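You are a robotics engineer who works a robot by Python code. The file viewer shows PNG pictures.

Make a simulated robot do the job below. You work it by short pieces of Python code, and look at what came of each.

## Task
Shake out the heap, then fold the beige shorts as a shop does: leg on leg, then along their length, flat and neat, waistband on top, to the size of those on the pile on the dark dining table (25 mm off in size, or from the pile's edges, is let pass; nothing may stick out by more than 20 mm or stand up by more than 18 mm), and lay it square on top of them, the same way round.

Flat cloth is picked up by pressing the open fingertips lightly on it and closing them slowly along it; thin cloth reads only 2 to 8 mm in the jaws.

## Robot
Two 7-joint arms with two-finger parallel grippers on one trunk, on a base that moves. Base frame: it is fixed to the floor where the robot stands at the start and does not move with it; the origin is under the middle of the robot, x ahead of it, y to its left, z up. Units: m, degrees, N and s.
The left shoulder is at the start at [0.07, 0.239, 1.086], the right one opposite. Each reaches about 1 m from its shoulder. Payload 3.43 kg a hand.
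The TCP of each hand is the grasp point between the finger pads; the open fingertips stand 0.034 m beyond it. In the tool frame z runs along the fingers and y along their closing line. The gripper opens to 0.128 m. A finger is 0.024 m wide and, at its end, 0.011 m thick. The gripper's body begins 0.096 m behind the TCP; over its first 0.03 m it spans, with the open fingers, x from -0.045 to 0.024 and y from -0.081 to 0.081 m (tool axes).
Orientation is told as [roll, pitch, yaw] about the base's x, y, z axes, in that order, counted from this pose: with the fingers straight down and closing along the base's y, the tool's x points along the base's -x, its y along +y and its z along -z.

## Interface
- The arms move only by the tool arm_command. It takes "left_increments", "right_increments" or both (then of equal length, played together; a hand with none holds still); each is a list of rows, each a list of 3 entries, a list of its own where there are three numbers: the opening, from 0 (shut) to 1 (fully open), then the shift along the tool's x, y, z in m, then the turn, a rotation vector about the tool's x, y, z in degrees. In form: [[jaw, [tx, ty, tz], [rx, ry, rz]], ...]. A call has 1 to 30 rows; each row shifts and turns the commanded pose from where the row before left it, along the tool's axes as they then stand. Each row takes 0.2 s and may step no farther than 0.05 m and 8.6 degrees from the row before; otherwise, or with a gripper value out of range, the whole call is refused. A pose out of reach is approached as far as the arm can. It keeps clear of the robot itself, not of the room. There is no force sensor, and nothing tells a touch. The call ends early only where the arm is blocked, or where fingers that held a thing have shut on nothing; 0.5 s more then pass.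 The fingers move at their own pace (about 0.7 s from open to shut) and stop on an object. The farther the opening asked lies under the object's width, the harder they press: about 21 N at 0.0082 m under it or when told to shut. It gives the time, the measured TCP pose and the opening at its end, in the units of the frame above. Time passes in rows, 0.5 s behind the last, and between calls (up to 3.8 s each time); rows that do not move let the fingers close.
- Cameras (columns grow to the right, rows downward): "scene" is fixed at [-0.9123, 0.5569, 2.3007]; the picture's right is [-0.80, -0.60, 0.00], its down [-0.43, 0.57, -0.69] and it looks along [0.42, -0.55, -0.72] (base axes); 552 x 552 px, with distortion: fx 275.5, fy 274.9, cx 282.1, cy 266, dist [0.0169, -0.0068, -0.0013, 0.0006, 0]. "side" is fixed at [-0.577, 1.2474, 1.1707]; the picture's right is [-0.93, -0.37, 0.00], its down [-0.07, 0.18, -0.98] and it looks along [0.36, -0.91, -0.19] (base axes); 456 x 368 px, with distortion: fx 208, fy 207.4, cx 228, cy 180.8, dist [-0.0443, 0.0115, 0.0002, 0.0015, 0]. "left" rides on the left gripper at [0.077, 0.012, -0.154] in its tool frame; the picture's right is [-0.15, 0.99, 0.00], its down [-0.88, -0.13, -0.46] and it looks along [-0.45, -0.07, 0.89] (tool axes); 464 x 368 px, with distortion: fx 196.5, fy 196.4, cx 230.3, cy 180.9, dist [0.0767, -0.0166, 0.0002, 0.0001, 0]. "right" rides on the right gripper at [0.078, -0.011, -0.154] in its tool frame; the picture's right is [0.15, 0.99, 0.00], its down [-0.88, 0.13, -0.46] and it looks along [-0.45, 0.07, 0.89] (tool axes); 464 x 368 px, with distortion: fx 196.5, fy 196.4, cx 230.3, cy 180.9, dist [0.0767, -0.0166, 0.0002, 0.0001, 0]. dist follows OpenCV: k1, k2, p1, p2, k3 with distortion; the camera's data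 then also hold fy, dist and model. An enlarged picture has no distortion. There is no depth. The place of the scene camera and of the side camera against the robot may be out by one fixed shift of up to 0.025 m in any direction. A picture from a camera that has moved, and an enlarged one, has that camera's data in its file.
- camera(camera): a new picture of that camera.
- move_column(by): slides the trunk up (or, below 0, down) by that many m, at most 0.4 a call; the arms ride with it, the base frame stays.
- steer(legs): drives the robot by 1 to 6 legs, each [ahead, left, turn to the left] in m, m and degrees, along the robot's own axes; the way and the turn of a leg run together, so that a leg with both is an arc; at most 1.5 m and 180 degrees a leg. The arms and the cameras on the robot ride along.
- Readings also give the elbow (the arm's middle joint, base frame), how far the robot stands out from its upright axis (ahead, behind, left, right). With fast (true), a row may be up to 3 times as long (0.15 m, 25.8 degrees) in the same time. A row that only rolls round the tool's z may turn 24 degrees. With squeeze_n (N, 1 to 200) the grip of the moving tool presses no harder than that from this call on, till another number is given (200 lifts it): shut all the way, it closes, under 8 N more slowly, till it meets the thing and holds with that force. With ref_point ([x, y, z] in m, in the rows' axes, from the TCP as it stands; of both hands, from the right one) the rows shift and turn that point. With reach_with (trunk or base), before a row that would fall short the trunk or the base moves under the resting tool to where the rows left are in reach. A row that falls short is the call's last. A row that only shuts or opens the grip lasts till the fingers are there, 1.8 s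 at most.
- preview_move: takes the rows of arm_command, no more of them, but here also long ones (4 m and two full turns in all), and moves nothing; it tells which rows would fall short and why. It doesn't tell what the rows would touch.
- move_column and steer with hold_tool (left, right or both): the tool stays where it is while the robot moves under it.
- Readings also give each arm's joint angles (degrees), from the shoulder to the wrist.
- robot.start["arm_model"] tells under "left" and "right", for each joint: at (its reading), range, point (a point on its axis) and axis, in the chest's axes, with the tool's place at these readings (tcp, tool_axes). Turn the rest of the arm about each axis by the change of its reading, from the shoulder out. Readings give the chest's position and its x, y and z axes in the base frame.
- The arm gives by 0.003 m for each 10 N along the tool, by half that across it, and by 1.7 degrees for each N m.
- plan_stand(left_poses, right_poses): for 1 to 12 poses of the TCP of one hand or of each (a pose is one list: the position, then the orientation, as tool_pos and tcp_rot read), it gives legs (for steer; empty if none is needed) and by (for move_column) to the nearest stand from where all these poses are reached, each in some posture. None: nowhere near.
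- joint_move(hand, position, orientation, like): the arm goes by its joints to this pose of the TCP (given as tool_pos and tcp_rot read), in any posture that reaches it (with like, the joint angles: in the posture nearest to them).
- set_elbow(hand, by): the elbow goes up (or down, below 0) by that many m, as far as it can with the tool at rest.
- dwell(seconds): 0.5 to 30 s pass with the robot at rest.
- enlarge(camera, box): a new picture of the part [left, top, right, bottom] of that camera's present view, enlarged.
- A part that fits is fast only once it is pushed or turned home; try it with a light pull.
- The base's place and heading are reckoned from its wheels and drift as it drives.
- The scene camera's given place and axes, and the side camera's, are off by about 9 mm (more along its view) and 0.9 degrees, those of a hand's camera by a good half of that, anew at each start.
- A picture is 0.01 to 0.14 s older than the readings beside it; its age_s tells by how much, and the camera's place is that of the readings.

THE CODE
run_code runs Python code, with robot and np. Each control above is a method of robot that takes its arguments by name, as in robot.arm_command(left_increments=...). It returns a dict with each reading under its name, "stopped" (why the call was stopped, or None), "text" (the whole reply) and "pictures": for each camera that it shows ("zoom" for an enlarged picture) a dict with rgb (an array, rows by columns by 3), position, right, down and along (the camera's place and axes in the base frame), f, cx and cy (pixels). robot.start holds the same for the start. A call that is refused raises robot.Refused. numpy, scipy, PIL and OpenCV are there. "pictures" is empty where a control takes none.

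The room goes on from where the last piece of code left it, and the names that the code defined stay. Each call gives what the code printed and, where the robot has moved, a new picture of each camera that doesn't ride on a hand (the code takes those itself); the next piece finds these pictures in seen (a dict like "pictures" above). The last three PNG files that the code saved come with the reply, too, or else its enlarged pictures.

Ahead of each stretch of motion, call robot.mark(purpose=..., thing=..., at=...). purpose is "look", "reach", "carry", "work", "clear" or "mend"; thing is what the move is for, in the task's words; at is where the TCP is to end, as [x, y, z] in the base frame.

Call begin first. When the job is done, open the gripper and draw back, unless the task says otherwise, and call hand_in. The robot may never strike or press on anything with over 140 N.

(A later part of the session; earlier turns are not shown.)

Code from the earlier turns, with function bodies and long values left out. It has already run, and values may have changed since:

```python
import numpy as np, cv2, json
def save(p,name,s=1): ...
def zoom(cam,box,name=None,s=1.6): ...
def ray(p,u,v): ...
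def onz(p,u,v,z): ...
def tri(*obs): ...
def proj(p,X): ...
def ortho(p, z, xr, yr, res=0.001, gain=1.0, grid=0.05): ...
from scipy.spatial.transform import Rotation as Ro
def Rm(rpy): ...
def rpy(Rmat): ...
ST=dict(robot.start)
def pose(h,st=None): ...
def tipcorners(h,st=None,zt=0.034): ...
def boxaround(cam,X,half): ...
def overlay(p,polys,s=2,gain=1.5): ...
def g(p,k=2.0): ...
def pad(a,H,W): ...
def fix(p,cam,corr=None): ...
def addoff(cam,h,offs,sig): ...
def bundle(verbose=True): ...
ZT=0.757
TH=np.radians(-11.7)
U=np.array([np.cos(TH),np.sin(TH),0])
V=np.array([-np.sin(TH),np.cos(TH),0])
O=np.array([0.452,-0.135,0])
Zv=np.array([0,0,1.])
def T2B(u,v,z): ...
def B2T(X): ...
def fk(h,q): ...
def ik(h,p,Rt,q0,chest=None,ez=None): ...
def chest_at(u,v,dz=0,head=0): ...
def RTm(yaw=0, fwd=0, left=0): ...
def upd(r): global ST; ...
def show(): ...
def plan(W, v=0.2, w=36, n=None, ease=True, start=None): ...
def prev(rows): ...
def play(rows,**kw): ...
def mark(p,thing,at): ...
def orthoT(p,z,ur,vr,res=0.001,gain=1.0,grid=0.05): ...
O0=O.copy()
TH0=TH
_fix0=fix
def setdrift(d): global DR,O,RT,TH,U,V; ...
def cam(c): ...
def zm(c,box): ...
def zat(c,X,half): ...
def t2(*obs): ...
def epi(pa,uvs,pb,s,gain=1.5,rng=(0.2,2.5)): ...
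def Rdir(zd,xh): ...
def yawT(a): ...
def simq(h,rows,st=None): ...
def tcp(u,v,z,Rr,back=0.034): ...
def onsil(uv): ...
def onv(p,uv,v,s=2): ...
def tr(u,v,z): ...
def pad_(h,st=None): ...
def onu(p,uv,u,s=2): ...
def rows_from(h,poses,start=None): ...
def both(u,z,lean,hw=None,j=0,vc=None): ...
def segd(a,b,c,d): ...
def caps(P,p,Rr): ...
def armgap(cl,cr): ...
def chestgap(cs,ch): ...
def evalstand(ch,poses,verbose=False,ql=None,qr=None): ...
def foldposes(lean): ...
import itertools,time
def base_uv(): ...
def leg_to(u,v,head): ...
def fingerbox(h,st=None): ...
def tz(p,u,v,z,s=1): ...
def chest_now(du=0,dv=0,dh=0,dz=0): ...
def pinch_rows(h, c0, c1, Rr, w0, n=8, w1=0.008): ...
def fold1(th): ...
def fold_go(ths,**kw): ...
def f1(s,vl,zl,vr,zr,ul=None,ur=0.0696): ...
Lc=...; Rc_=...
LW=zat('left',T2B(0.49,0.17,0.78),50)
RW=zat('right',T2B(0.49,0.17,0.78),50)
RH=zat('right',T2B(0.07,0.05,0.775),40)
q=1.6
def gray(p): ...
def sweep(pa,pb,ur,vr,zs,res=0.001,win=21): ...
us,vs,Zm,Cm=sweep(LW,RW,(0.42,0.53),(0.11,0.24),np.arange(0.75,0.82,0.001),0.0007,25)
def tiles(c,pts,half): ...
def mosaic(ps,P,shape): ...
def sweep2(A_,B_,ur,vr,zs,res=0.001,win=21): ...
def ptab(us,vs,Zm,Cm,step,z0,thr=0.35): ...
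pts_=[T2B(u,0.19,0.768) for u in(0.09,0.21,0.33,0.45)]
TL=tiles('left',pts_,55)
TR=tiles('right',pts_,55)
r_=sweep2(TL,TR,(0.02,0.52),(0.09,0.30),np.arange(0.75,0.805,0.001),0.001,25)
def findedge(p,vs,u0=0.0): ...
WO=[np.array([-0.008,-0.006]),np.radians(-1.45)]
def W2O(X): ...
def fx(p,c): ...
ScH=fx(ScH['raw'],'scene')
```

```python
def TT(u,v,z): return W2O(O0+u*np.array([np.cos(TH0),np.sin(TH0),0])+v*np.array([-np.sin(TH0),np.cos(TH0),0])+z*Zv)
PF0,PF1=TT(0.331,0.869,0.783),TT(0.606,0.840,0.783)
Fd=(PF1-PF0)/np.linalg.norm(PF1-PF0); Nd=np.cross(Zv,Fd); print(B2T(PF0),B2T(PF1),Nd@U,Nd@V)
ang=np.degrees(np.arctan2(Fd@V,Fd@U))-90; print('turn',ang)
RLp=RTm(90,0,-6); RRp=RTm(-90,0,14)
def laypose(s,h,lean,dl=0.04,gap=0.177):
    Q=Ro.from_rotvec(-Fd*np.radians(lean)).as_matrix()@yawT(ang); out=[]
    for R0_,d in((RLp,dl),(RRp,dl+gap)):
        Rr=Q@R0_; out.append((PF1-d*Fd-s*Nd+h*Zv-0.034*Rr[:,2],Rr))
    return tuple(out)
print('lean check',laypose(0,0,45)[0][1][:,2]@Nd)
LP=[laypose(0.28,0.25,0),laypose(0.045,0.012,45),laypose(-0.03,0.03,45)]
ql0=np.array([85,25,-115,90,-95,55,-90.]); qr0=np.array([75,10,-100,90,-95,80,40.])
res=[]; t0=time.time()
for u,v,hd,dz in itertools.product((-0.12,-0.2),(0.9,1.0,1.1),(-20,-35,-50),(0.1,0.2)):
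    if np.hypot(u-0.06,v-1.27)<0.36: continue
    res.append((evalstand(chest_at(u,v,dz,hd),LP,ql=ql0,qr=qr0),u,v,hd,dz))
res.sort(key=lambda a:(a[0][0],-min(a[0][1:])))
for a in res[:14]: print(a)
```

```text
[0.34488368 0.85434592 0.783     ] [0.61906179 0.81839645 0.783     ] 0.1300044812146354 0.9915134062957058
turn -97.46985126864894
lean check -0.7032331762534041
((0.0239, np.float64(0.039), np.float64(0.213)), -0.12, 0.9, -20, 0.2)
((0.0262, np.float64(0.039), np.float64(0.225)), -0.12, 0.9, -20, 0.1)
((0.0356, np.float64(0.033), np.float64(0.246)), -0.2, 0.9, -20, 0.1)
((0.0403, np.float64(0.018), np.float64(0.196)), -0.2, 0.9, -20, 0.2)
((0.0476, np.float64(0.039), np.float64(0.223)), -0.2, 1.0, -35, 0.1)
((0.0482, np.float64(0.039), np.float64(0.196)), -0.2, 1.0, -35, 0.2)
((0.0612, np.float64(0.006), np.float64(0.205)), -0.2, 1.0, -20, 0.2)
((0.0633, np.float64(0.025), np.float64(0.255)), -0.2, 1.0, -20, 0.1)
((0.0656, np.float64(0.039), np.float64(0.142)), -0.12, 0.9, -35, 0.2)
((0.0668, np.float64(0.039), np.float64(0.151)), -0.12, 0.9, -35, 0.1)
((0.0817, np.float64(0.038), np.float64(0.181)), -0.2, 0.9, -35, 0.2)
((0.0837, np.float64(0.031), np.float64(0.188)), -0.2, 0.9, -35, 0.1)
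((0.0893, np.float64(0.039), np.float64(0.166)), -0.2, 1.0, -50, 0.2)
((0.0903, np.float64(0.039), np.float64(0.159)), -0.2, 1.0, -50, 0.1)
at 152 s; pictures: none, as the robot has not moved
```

```python
print(evalstand(chest_at(-0.12,0.9,0.15,-20),LP,True,ql=ql0,qr=qr0))
res=[]
for lean in(35,45):
  LP=[laypose(0.28,0.25,0),laypose(0.045,0.012,lean),laypose(-0.02,0.03,lean)]
  for u,v,hd,dz in itertools.product((-0.08,-0.15),(0.72,0.8,0.88),(0,-10,-22),(0.15,)):
    res.append((evalstand(chest_at(u,v,dz,hd),LP,ql=ql0,qr=qr0),u,v,hd,dz,lean))
res.sort(key=lambda a:(a[0][0],-min(a[0][1:])))
for a in res[:16]: print(a)
```

```text
[  95.2  -20.   -90.5   12.3  -82.5   96.2 -134.6] 0.0074 2.5 | [ 95.4  38.8 -87.5 118.7 -96.2  87.9  67.5] 0.0 0.0 gap 0.039 0.266
[  57.6   35.5  -70.2   69.5  -71.5   58.8 -154.1] 0.0 0.0 | [  72.4  -20.  -113.5   73.9 -119.3  112.    80.7] 0.0017 0.8 gap 0.039 0.233
[  56.9   42.9  -68.1   72.2  -68.1   62.5 -158.1] 0.0 0.0 | [  69.5  -20.  -104.    76.3 -126.4  112.    77.8] 0.0251 10.5 gap 0.039 0.221
(0.0251, np.float64(0.039), np.float64(0.221))
((0.0129, np.float64(0.039), np.float64(0.217)), -0.08, 0.8, -10, 0.15, 35)
((0.0145, np.float64(0.039), np.float64(0.224)), -0.08, 0.88, -10, 0.15, 35)
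((0.0145, np.float64(0.039), np.float64(0.226)), -0.08, 0.88, -10, 0.15, 45)
((0.0146, np.float64(0.039), np.float64(0.186)), -0.08, 0.88, -22, 0.15, 35)
((0.0152, np.float64(0.039), np.float64(0.193)), -0.08, 0.72, 0, 0.15, 35)
((0.0152, np.float64(0.039), np.float64(0.204)), -0.08, 0.8, 0, 0.15, 35)
((0.0152, np.float64(0.024), np.float64(0.204)), -0.08, 0.8, 0, 0.15, 45)
((0.0172, np.float64(0.035), np.float64(0.235)), -0.15, 0.8, -10, 0.15, 35)
((0.0188, np.float64(-0.032), np.float64(0.238)), -0.15, 0.72, 0, 0.15, 35)
((0.022, np.float64(0.037), np.float64(0.225)), -0.15, 0.88, -22, 0.15, 35)
((0.0298, np.float64(0.039), np.float64(0.219)), -0.08, 0.8, -10, 0.15, 45)
((0.0309, np.float64(0.039), np.float64(0.184)), -0.08, 0.88, -22, 0.15, 45)
((0.0314, np.float64(0.034), np.float64(0.265)), -0.15, 0.88, -10, 0.15, 35)
((0.0314, np.float64(0.024), np.float64(0.25)), -0.15, 0.88, -10, 0.15, 45)
((0.0324, np.float64(0.008), np.float64(0.193)), -0.08, 0.72, 0, 0.15, 45)
((0.0324, np.float64(-0.034), np.float64(0.265)), -0.15, 0.8, 0, 0.15, 35)
at 152 s; pictures: none, as the robot has not moved
```

```python
Sd=zm('side',[95,150,195,231]); save(g(Sd,2.0),'a.png',2)
Lc=cam('left'); save(g(Lc,2.5),'b.png',2)
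res=[]
for l0,l1 in((20,35),(30,35),(35,40)):
  LP=[laypose(0.265,0.24,l0),laypose(0.045,0.012,l1),laypose(0.0,0.05,l1)]
  for u,v,hd,dz in itertools.product((-0.1,-0.16),(0.82,0.88,0.94),(-8,-16,-25),(0.2,)):
    if np.hypot(u-0.06,v-1.26)<0.36: continue
    res.append((evalstand(chest_at(u,v,dz,hd),LP,ql=ql0,qr=qr0),u,v,hd,dz,l0,l1))
res.sort(key=lambda a:(a[0][0],-min(a[0][1:])))
for a in res[:22]: print(a)
```

```text
((0, np.float64(0.039), np.float64(0.242)), -0.1, 0.82, -8, 0.2, 20, 35)
((0, np.float64(0.039), np.float64(0.248)), -0.1, 0.88, -8, 0.2, 20, 35)
((0, np.float64(0.039), np.float64(0.224)), -0.1, 0.88, -16, 0.2, 20, 35)
((0, np.float64(0.039), np.float64(0.233)), -0.16, 0.88, -16, 0.2, 20, 35)
((0, np.float64(0.039), np.float64(0.241)), -0.1, 0.82, -8, 0.2, 30, 35)
((0, np.float64(0.039), np.float64(0.25)), -0.1, 0.88, -8, 0.2, 30, 35)
((0, np.float64(0.039), np.float64(0.224)), -0.1, 0.88, -16, 0.2, 30, 35)
((0, np.float64(0.039), np.float64(0.233)), -0.16, 0.88, -16, 0.2, 30, 35)
((0, np.float64(0.039), np.float64(0.249)), -0.1, 0.88, -8, 0.2, 35, 40)
((0, np.float64(0.039), np.float64(0.259)), -0.16, 0.94, -16, 0.2, 35, 40)
((0, np.float64(0.005), np.float64(0.241)), -0.16, 0.82, -8, 0.2, 20, 35)
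((0, np.float64(0.005), np.float64(0.241)), -0.16, 0.82, -8, 0.2, 30, 35)
((0.0026, np.float64(0.036), np.float64(0.268)), -0.16, 0.94, -16, 0.2, 30, 35)
((0.0027, np.float64(0.003), np.float64(0.267)), -0.16, 0.88, -8, 0.2, 30, 35)
((0.0031, np.float64(0.039), np.float64(0.213)), -0.16, 0.94, -25, 0.2, 20, 35)
((0.0031, np.float64(0.039), np.float64(0.213)), -0.16, 0.94, -25, 0.2, 30, 35)
((0.0031, np.float64(0.039), np.float64(0.222)), -0.1, 0.88, -16, 0.2, 35, 40)
((0.0035, np.float64(0.039), np.float64(0.24)), -0.1, 0.82, -8, 0.2, 35, 40)
((0.0041, np.float64(-0.008), np.float64(0.262)), -0.16, 0.88, -8, 0.2, 35, 40)
((0.0066, np.float64(-0.013), np.float64(0.232)), -0.16, 0.82, -8, 0.2, 35, 40)
((0.0072, np.float64(0.039), np.float64(0.228)), -0.16, 0.88, -16, 0.2, 35, 40)
((0.0106, np.float64(0.039), np.float64(0.216)), -0.16, 0.94, -25, 0.2, 35, 40)
at 152 s; pictures: a.png, b.png
```

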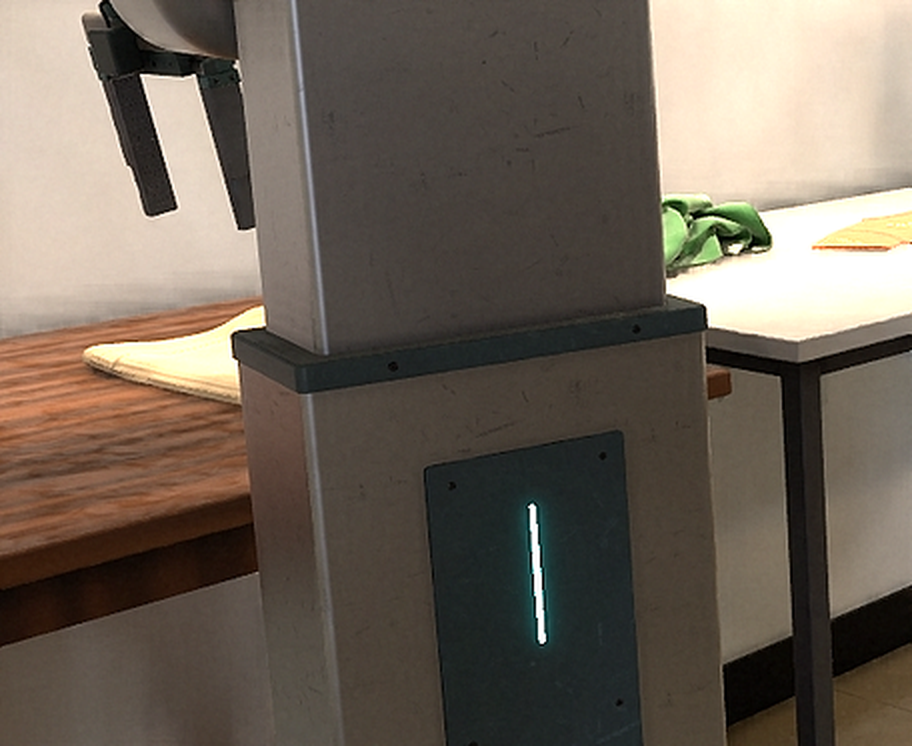

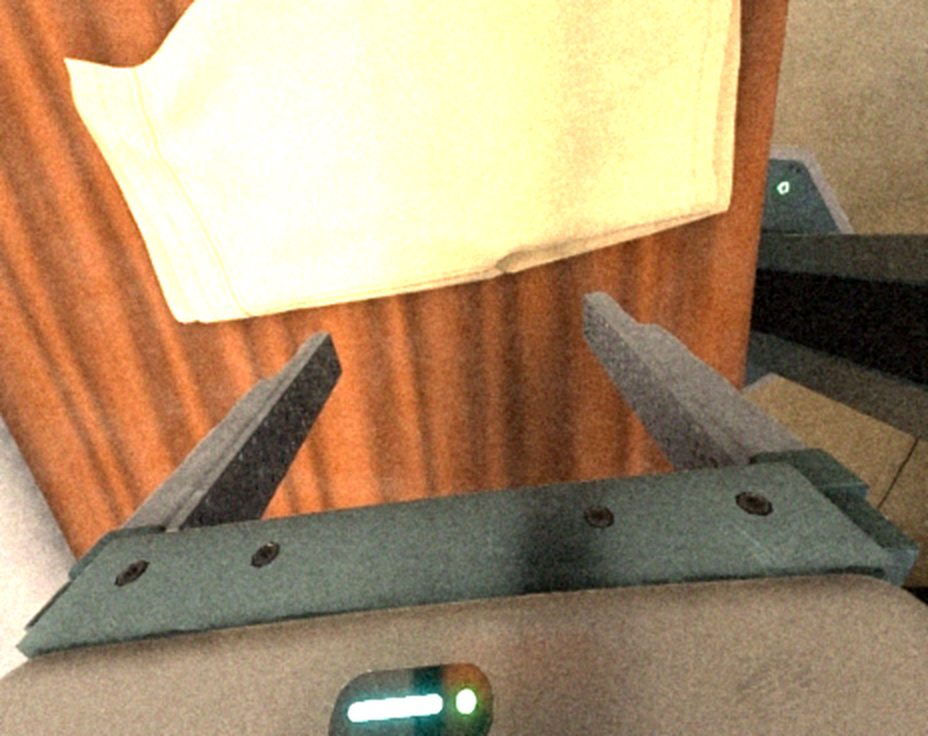

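```python
UF=0.235
def tL(z): return tcp(UF,0.272,z,RLp)
def tR(z): return tcp(UF,0.095,z,RRp)
W={'left':[(tL(0.80)+0.004*V,RLp,0.94),(tL(0.775),RLp,0.94),(tL(0.7645),RLp,0.94)],'right':[(tR(0.80)-0.008*V,RRp,0.94),(tR(0.777),RRp,0.94),(tR(0.766),RRp,0.94)]}
rows=plan(W,v=[0.15,0.08,0.03]); r=prev(rows)
if 'every row is in reach' in r['text']:
    mark('reach','beige shorts',tR(0.766)); play(rows); show()
    print('cmd z',tL(0.7645)[2],tR(0.766)[2])
    Lc=cam('left'); Rc_=cam('right'); save(np.hstack([g(Lc,1.3),g(Rc_,1.1)]),'b.png',1.5)
    Sc=zat('scene',T2B(0.16,0.12,0.78),28); save(g(Sc,1.4),'c.png',1.6)
```

```text
9 rows; every row is in reach
left uvz [0.2354 0.275  0.8   ] xyz [0.7363, 0.0795, 0.8] [0.0, 6.1, 78.3] w 0.1205 q [81.4, 5.1, -120.7, 97.7, -107.8, 55.1, 25.6]
right uvz [0.2348 0.0869 0.8005] xyz [0.6975, -0.1045, 0.8005] [0.0, 14.0, -101.7] w 0.1205 q [58.2, 49.1, -85.0, 99.9, -102.4, 66.7, -55.8]
t 154.4 base [0.3333, 0.3609, -26.9] chest [0.3331, 0.3553, 1.29] stopped None
cmd z 0.7983137444425212 0.7989900546933839
at 154 s; pictures: scene, side, b.png, c.png
```

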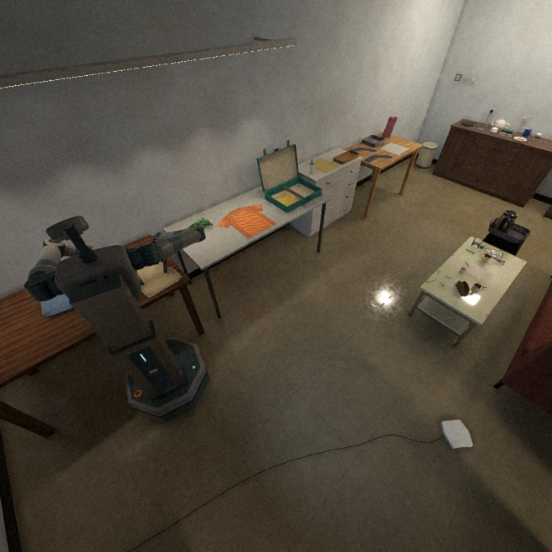

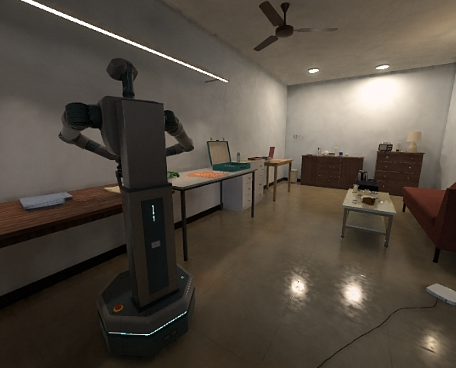

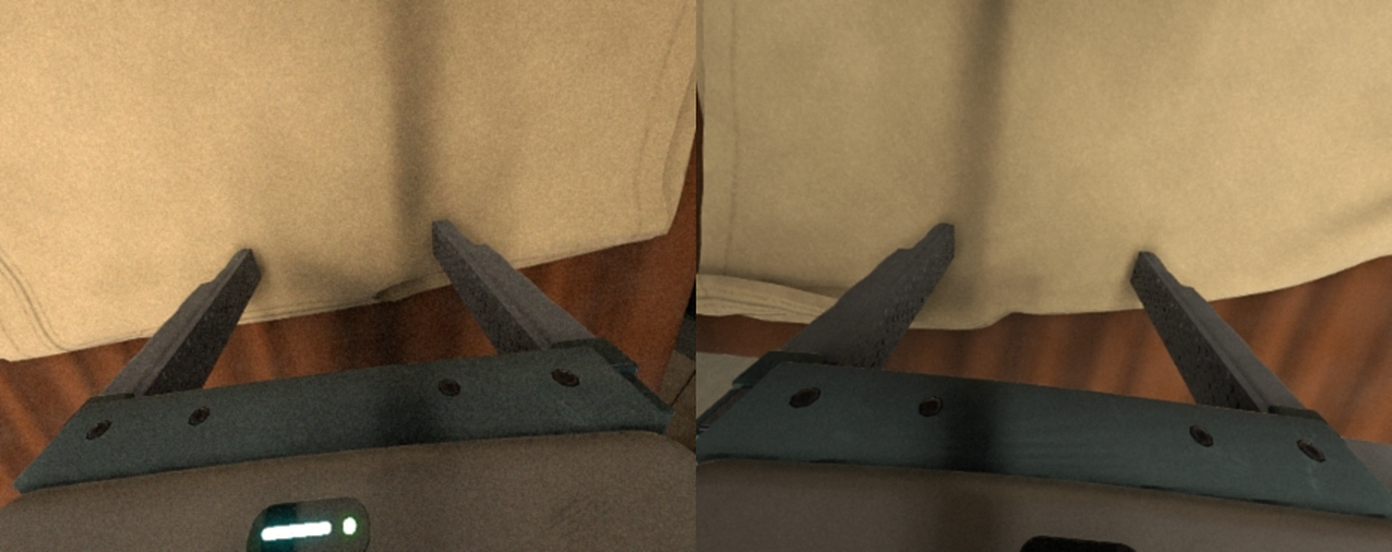

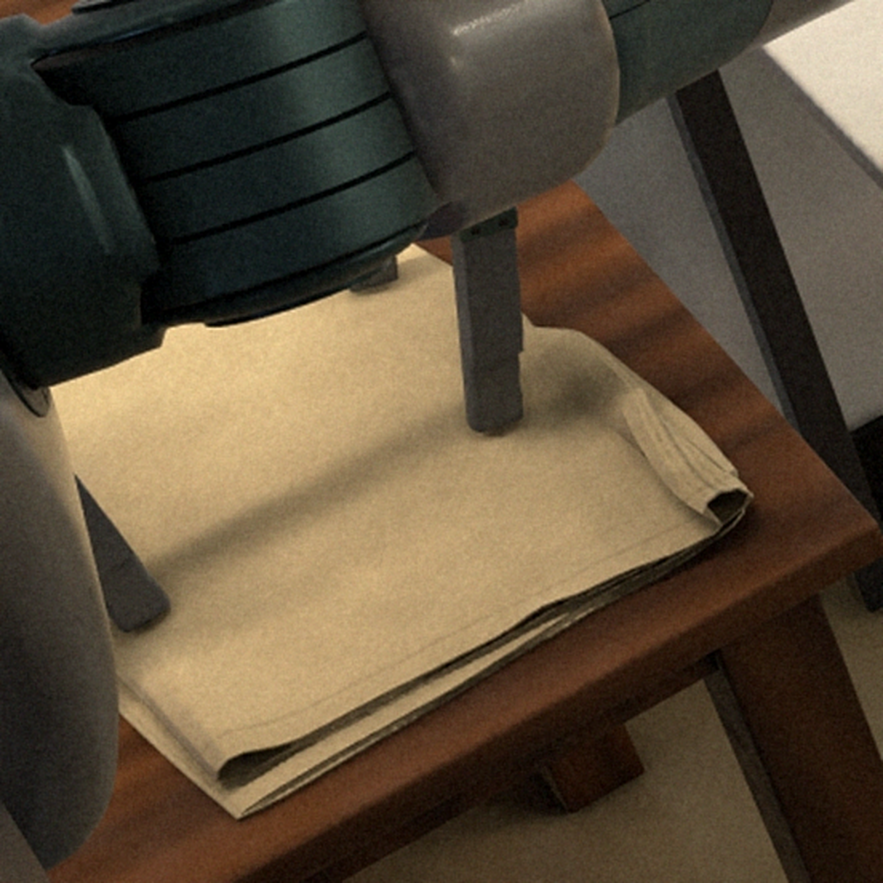

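```python
def closerows(js,dz=0.0): return [[float(j),[0,0,dz if i==0 else 0],[0,0,0]] for i,j in enumerate(js)]
mark('work','beige shorts',ST['right_tool_pos'])
js=[0.88,0.81,0.74,0.67,0.60]
play({'left':closerows(js,0.0007),'right':closerows(js,0.0007)}); show()
Lc=cam('left'); Rc_=cam('right'); save(np.hstack([g(Lc,1.3),g(Rc_,1.1)]),'b.png',1.5)
Sc=zat('scene',T2B(0.16,0.12,0.78),28); save(g(Sc,1.4),'c.png',1.6)
Sd=zat('side',T2B(0.45,0.27,0.78),19); save(g(Sd,1.3),'a.png',2.2)
```

```text
left uvz [0.2352 0.2747 0.7996] xyz [0.736, 0.0793, 0.7996] [-0.2, 5.9, 78.2] w 0.0757 q [81.3, 4.9, -120.7, 97.6, -107.8, 55.3, 25.6]
right uvz [0.2347 0.0871 0.8001] xyz [0.6975, -0.1043, 0.8001] [-0.2, 13.9, -101.7] w 0.0762 q [58.3, 48.9, -85.0, 99.7, -102.4, 66.9, -55.8]
t 156.8 base [0.3333, 0.3609, -26.9] chest [0.333, 0.3555, 1.2898] stopped None
at 157 s; pictures: scene, side, b.png, c.png, a.png
```

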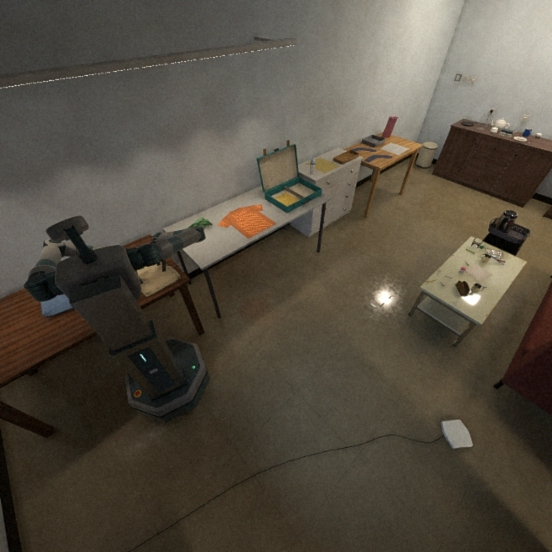

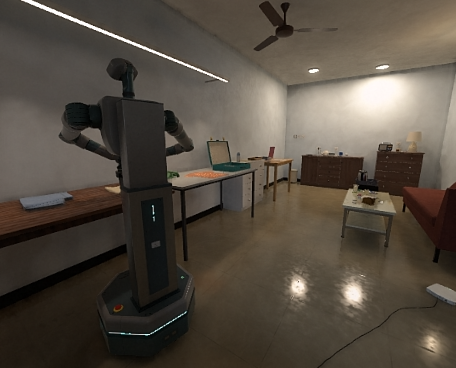

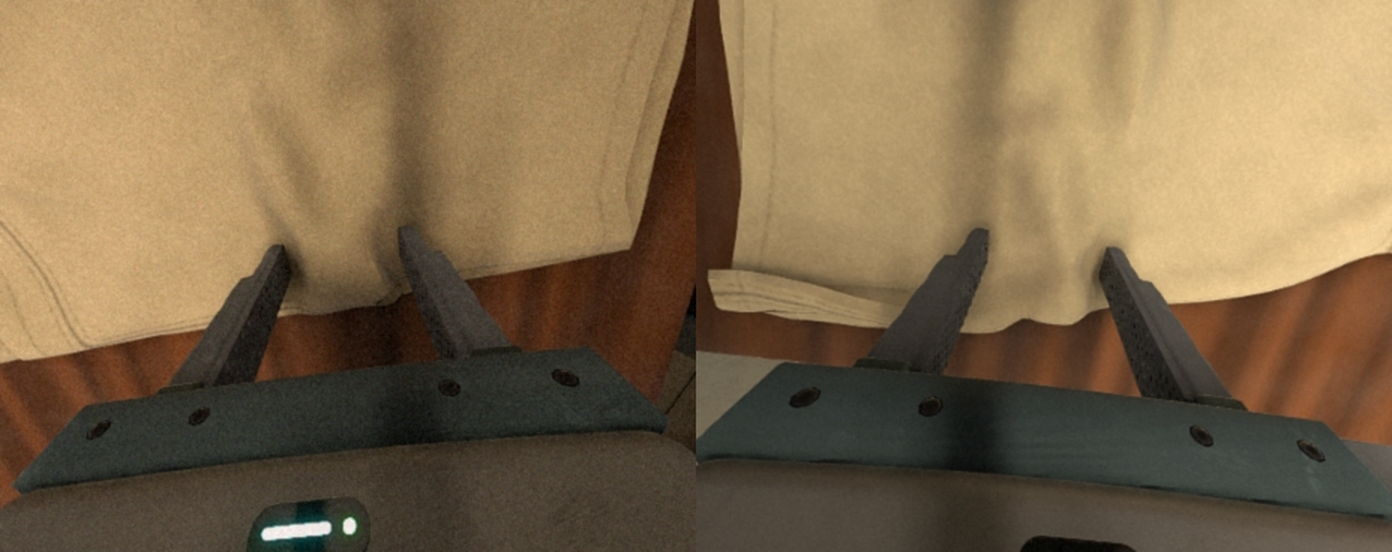

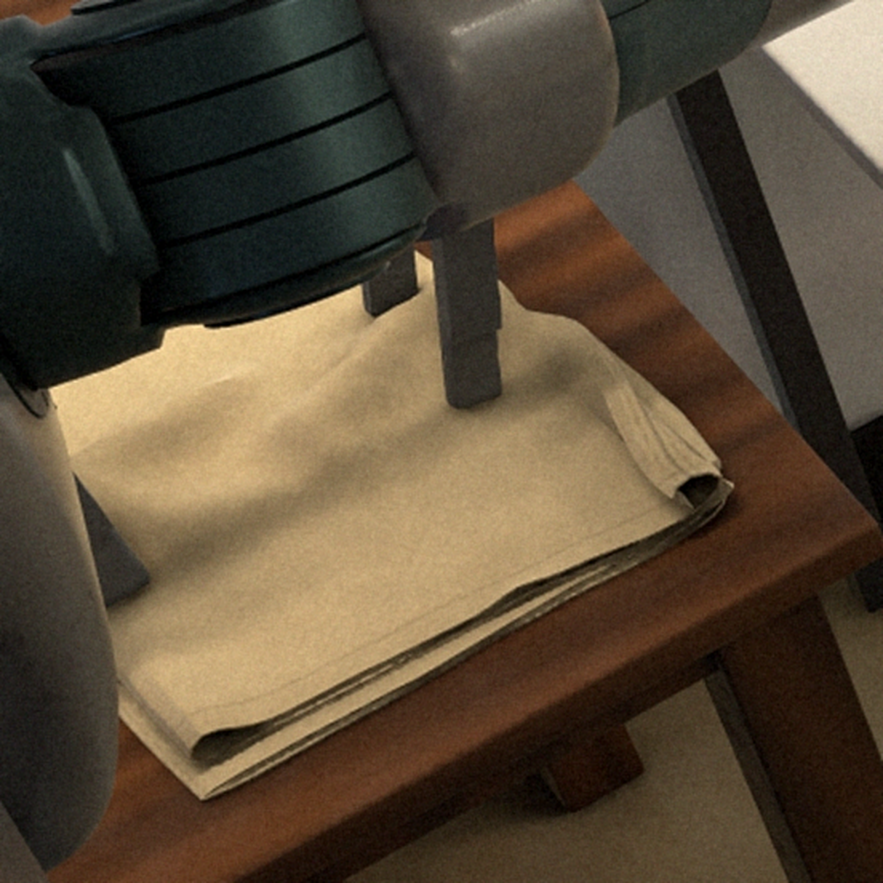

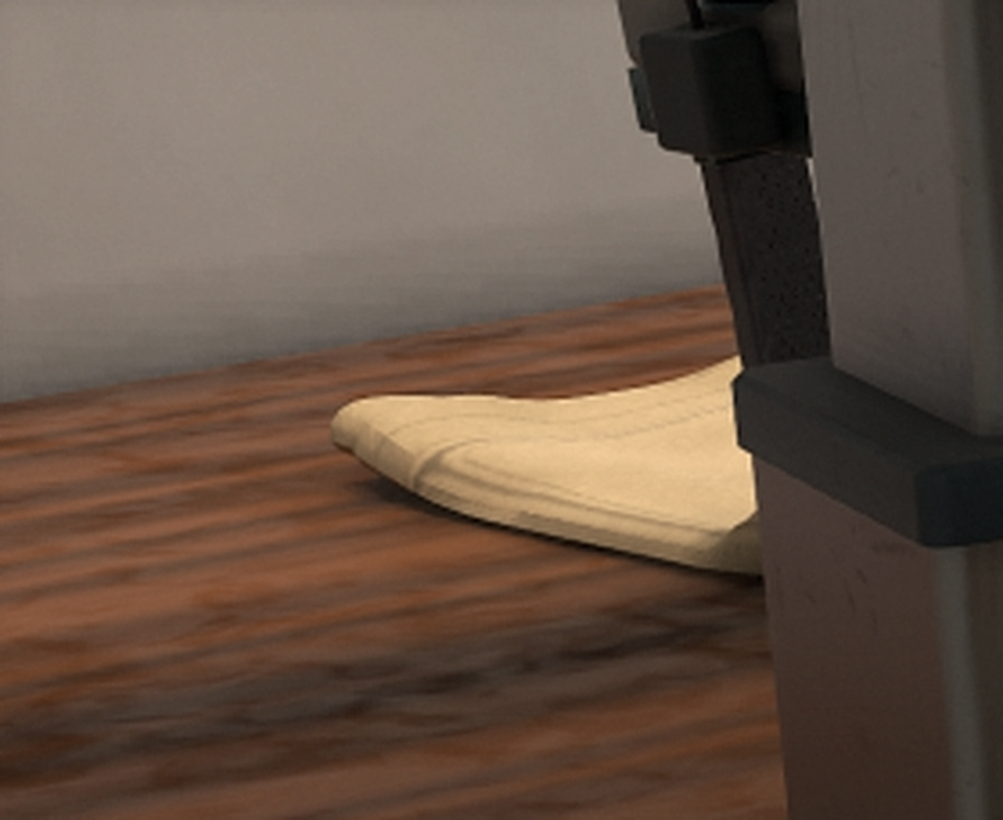

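```python
js=[0.52,0.44,0.36,0.28,0.20,0.12,0.0]
play({'left':closerows(js),'right':closerows(js)}); show()
Lc=cam('left'); Rc_=cam('right'); save(np.hstack([g(Lc,1.3),g(Rc_,1.1)]),'b.png',1.5)
Sc=zat('scene',T2B(0.16,0.12,0.78),28); save(g(Sc,1.4),'c.png',1.6)
Sd=zat('side',T2B(0.42,0.27,0.78),19); save(g(Sd,1.3),'a.png',2.2)
```

```text
left uvz [0.235  0.2745 0.8004] xyz [0.7358, 0.0791, 0.8004] [0.0, 6.7, 78.4] w 0.0121 q [81.2, 5.4, -120.5, 98.0, -108.3, 54.8, 25.9]
right uvz [0.2343 0.0874 0.8004] xyz [0.6972, -0.1039, 0.8004] [0.0, 14.1, -101.6] w 0.0094 q [58.1, 49.0, -84.9, 99.8, -102.3, 66.7, -56.1]
t 160.2 base [0.3333, 0.3609, -26.9] chest [0.3324, 0.3557, 1.2899] stopped None
at 160 s; pictures: scene, side, b.png, c.png, a.png
```

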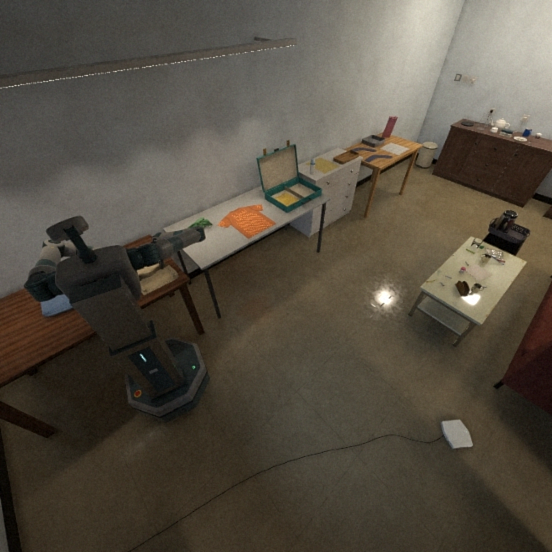

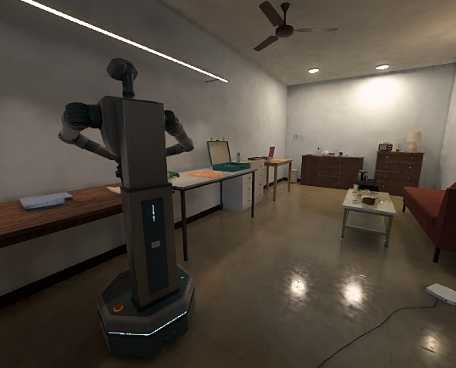

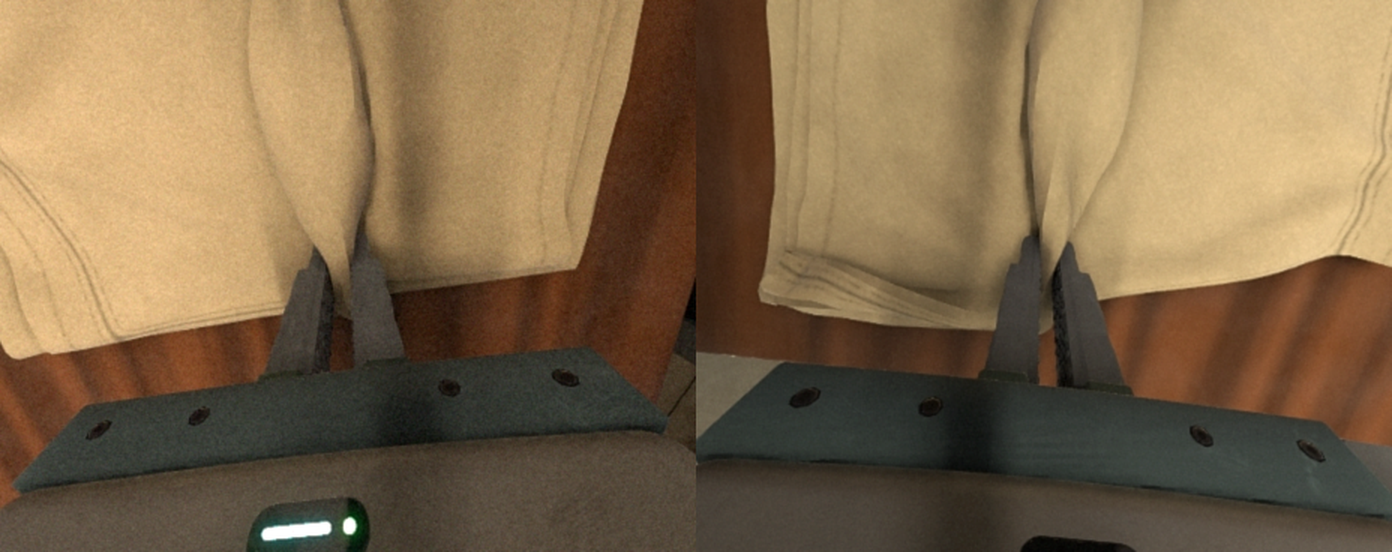

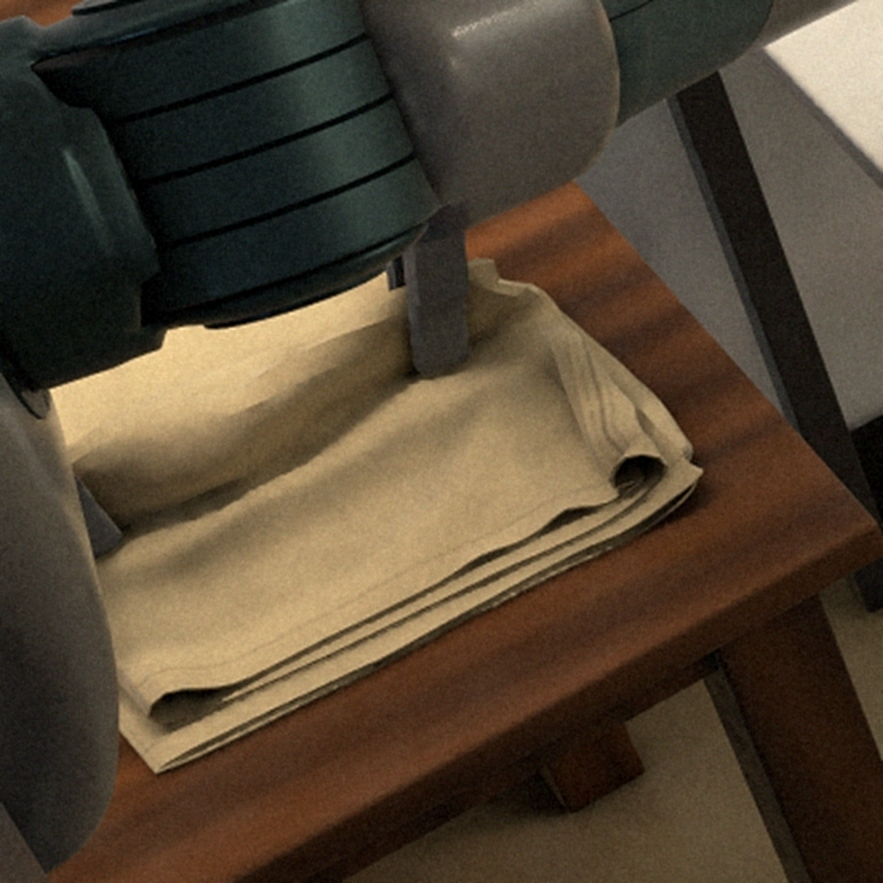

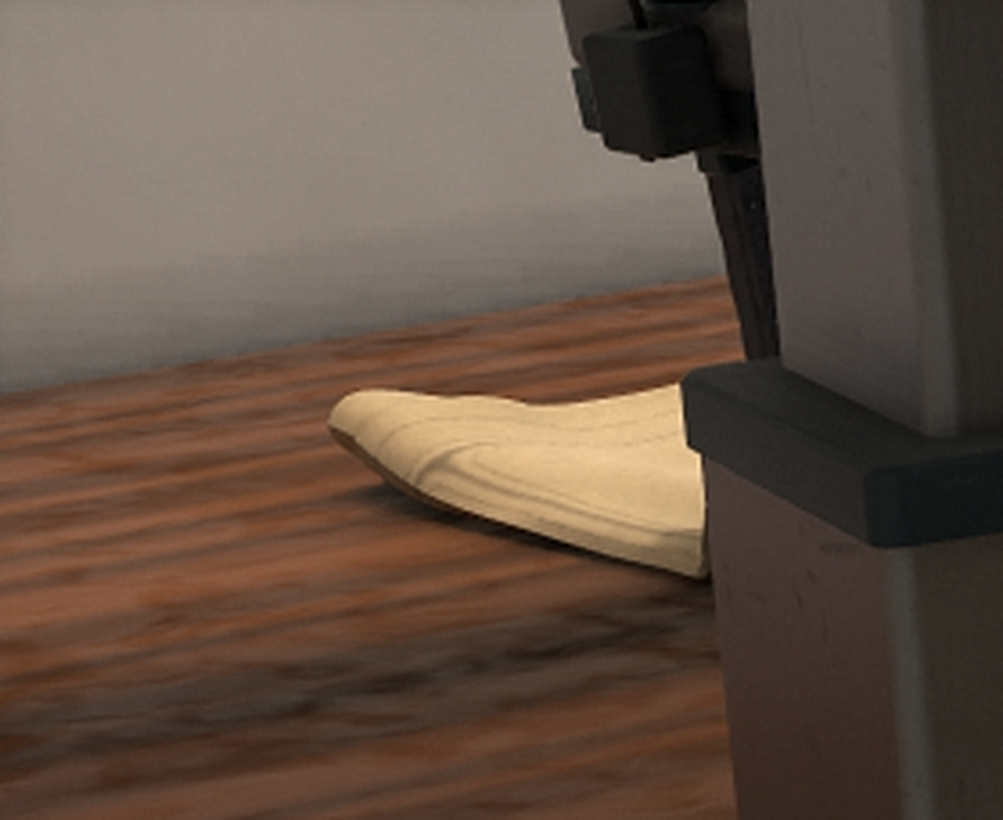

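```python
pl,Rl=pose('left'); pr,Rr=pose('right')
rows=plan({'left':[(pl+0.075*Zv,Rl,0)],'right':[(pr+0.075*Zv,Rr,0)]},v=0.07)
mark('work','beige shorts',pr+0.28*Zv); play(rows); show()
Lc=cam('left'); Rc_=cam('right'); save(np.hstack([g(Lc,1.3),g(Rc_,1.1)]),'b.png',1.5)
Sc=zat('scene',T2B(0.18,0.12,0.80),26); save(g(Sc,1.5),'c.png',1.6)
Sd=zat('side',T2B(0.36,0.27,0.80),19); save(g(Sd,1.3),'a.png',2.2)
```

```text
left uvz [0.2352 0.2744 0.8724] xyz [0.736, 0.079, 0.8724] [0.3, 6.2, 78.4] w 0.0116 q [88.6, 6.5, -117.4, 104.1, -101.8, 58.0, 26.6]
right uvz [0.2351 0.0874 0.8734] xyz [0.6979, -0.1041, 0.8734] [-0.1, 14.1, -101.6] w 0.0088 q [64.5, 51.8, -83.7, 106.4, -97.9, 72.4, -52.5]
t 162.4 base [0.3333, 0.3609, -26.9] chest [0.3337, 0.3549, 1.2884] stopped None
at 162 s; pictures: scene, side, b.png, c.png, a.png
```

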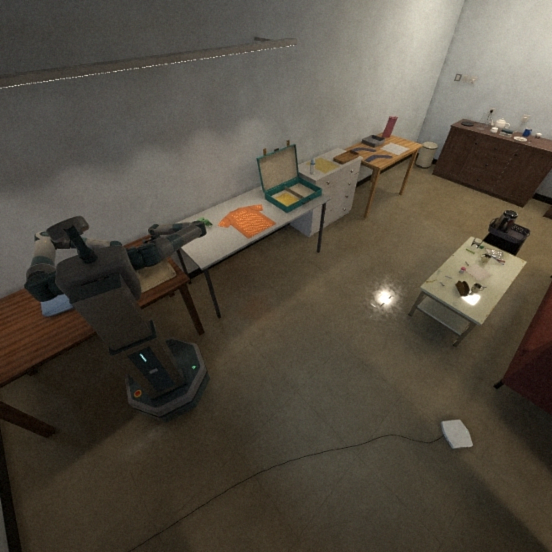

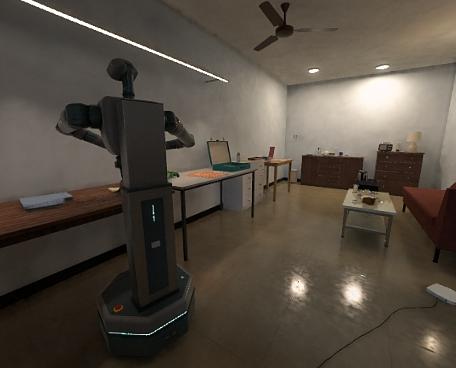

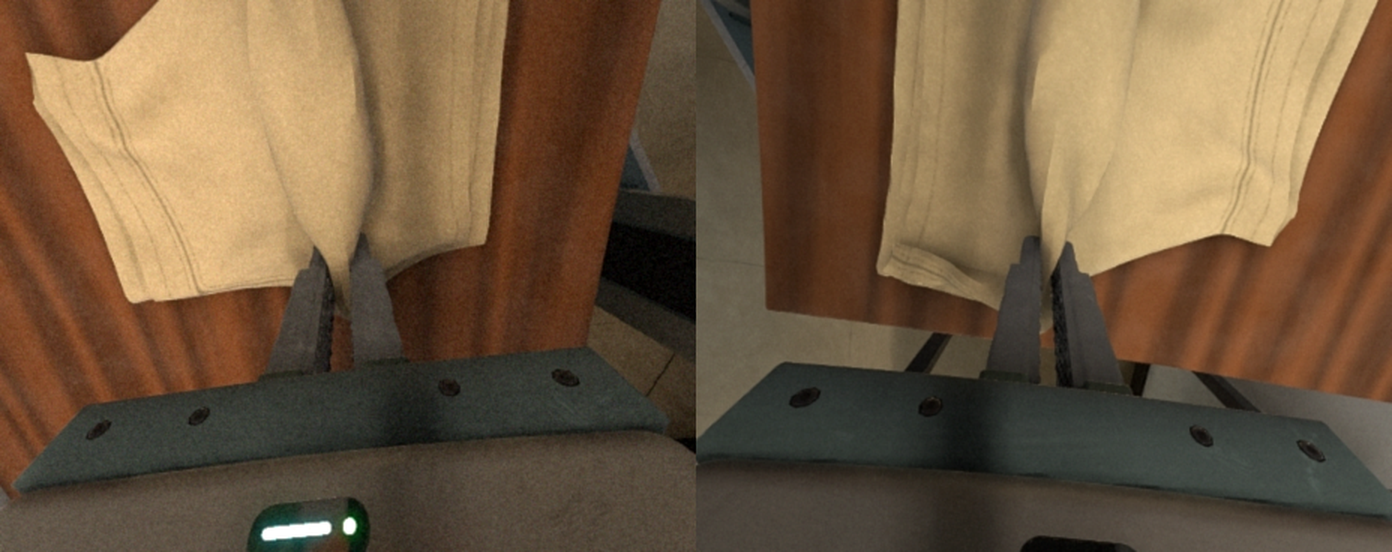

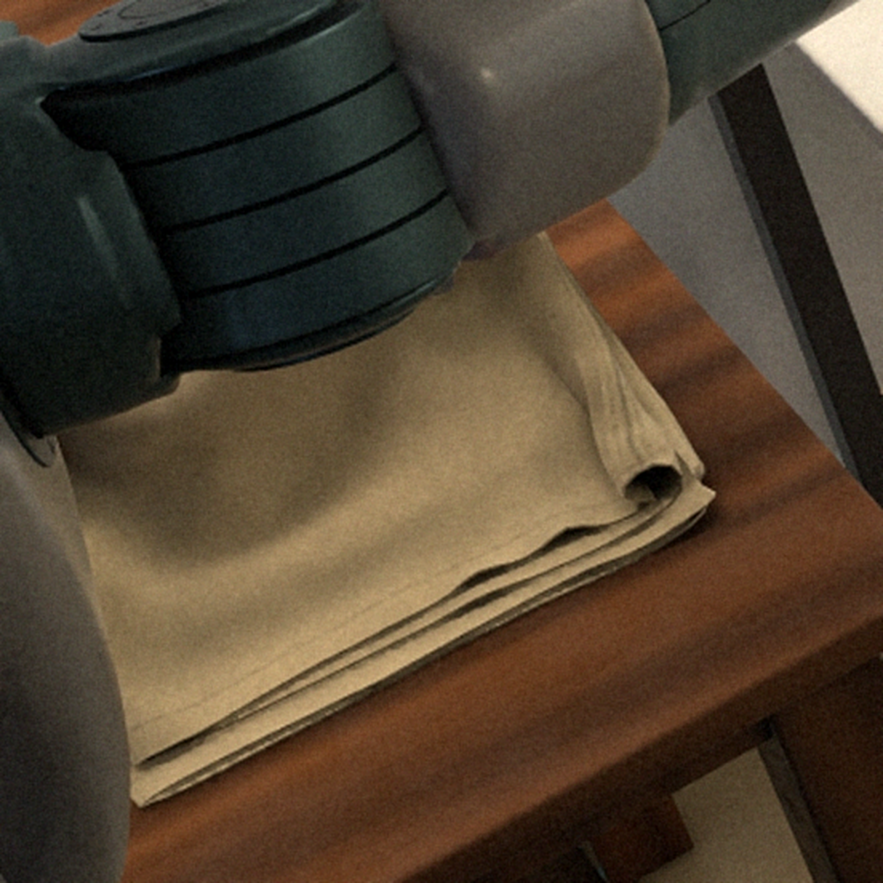

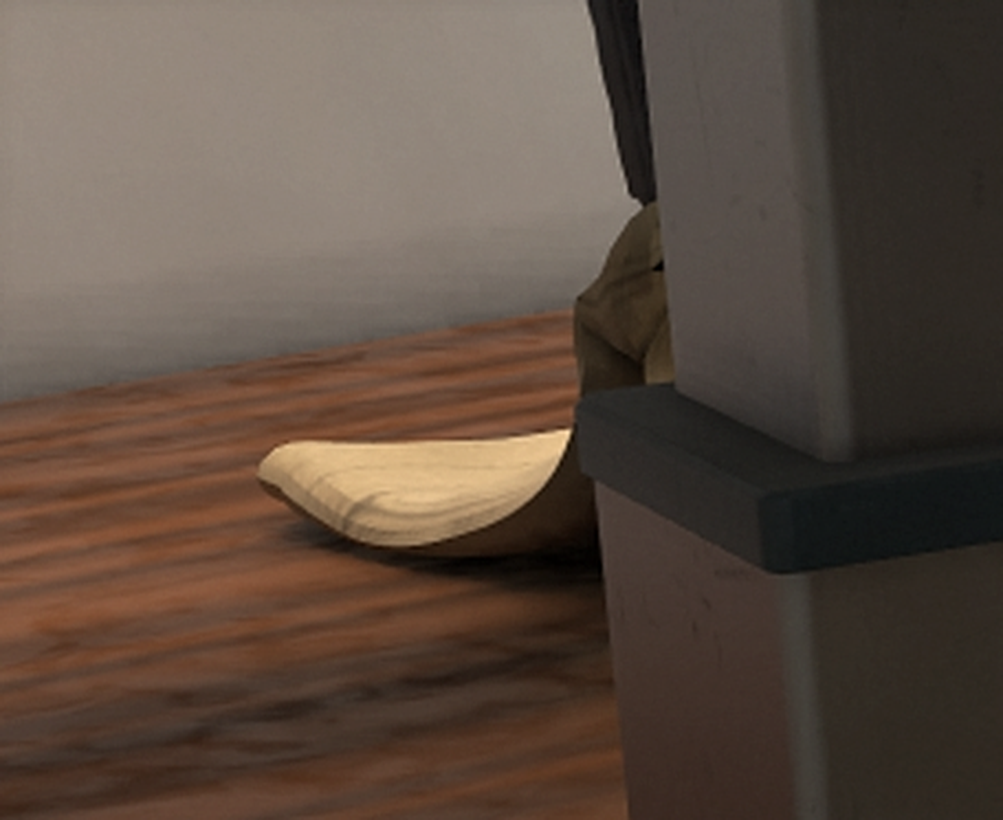

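```python
pl,Rl=pose('left'); pr,Rr=pose('right')
rows=plan({'left':[(tL(1.04),RLp,0)],'right':[(tR(1.0415),RRp,0)]},v=0.1); r=prev(rows)
if 'every row is in reach' in r['text']:
    play(rows); show()
    Lc=cam('left'); Rc_=cam('right'); save(np.hstack([g(Lc,1.3),g(Rc_,1.1)]),'b.png',1.5)
    Sc=zat('scene',T2B(0.2,0.14,0.88),26); save(g(Sc,1.8),'c.png',1.6)
    Sd=zat('side',T2B(0.3,0.27,0.92),30); save(g(Sd,1.8),'a.png',2.2)
```

```text
12 rows; every row is in reach
left uvz [0.2339 0.2749 1.0733] xyz [0.7348, 0.0798, 1.0733] [-0.1, 5.9, 78.4] w 0.0116 q [105.2, 10.4, -103.9, 110.8, -82.4, 69.2, 23.3]
right uvz [0.2353 0.0872 1.074 ] xyz [0.6981, -0.1043, 1.074] [-0.1, 14.2, -101.6] w 0.0088 q [81.0, 54.1, -75.2, 113.2, -81.8, 89.2, -46.1]
t 165.3 base [0.3333, 0.3609, -26.9] chest [0.3338, 0.3548, 1.2897] stopped None
at 167 s; pictures: scene, side, b.png, c.png, a.png
```

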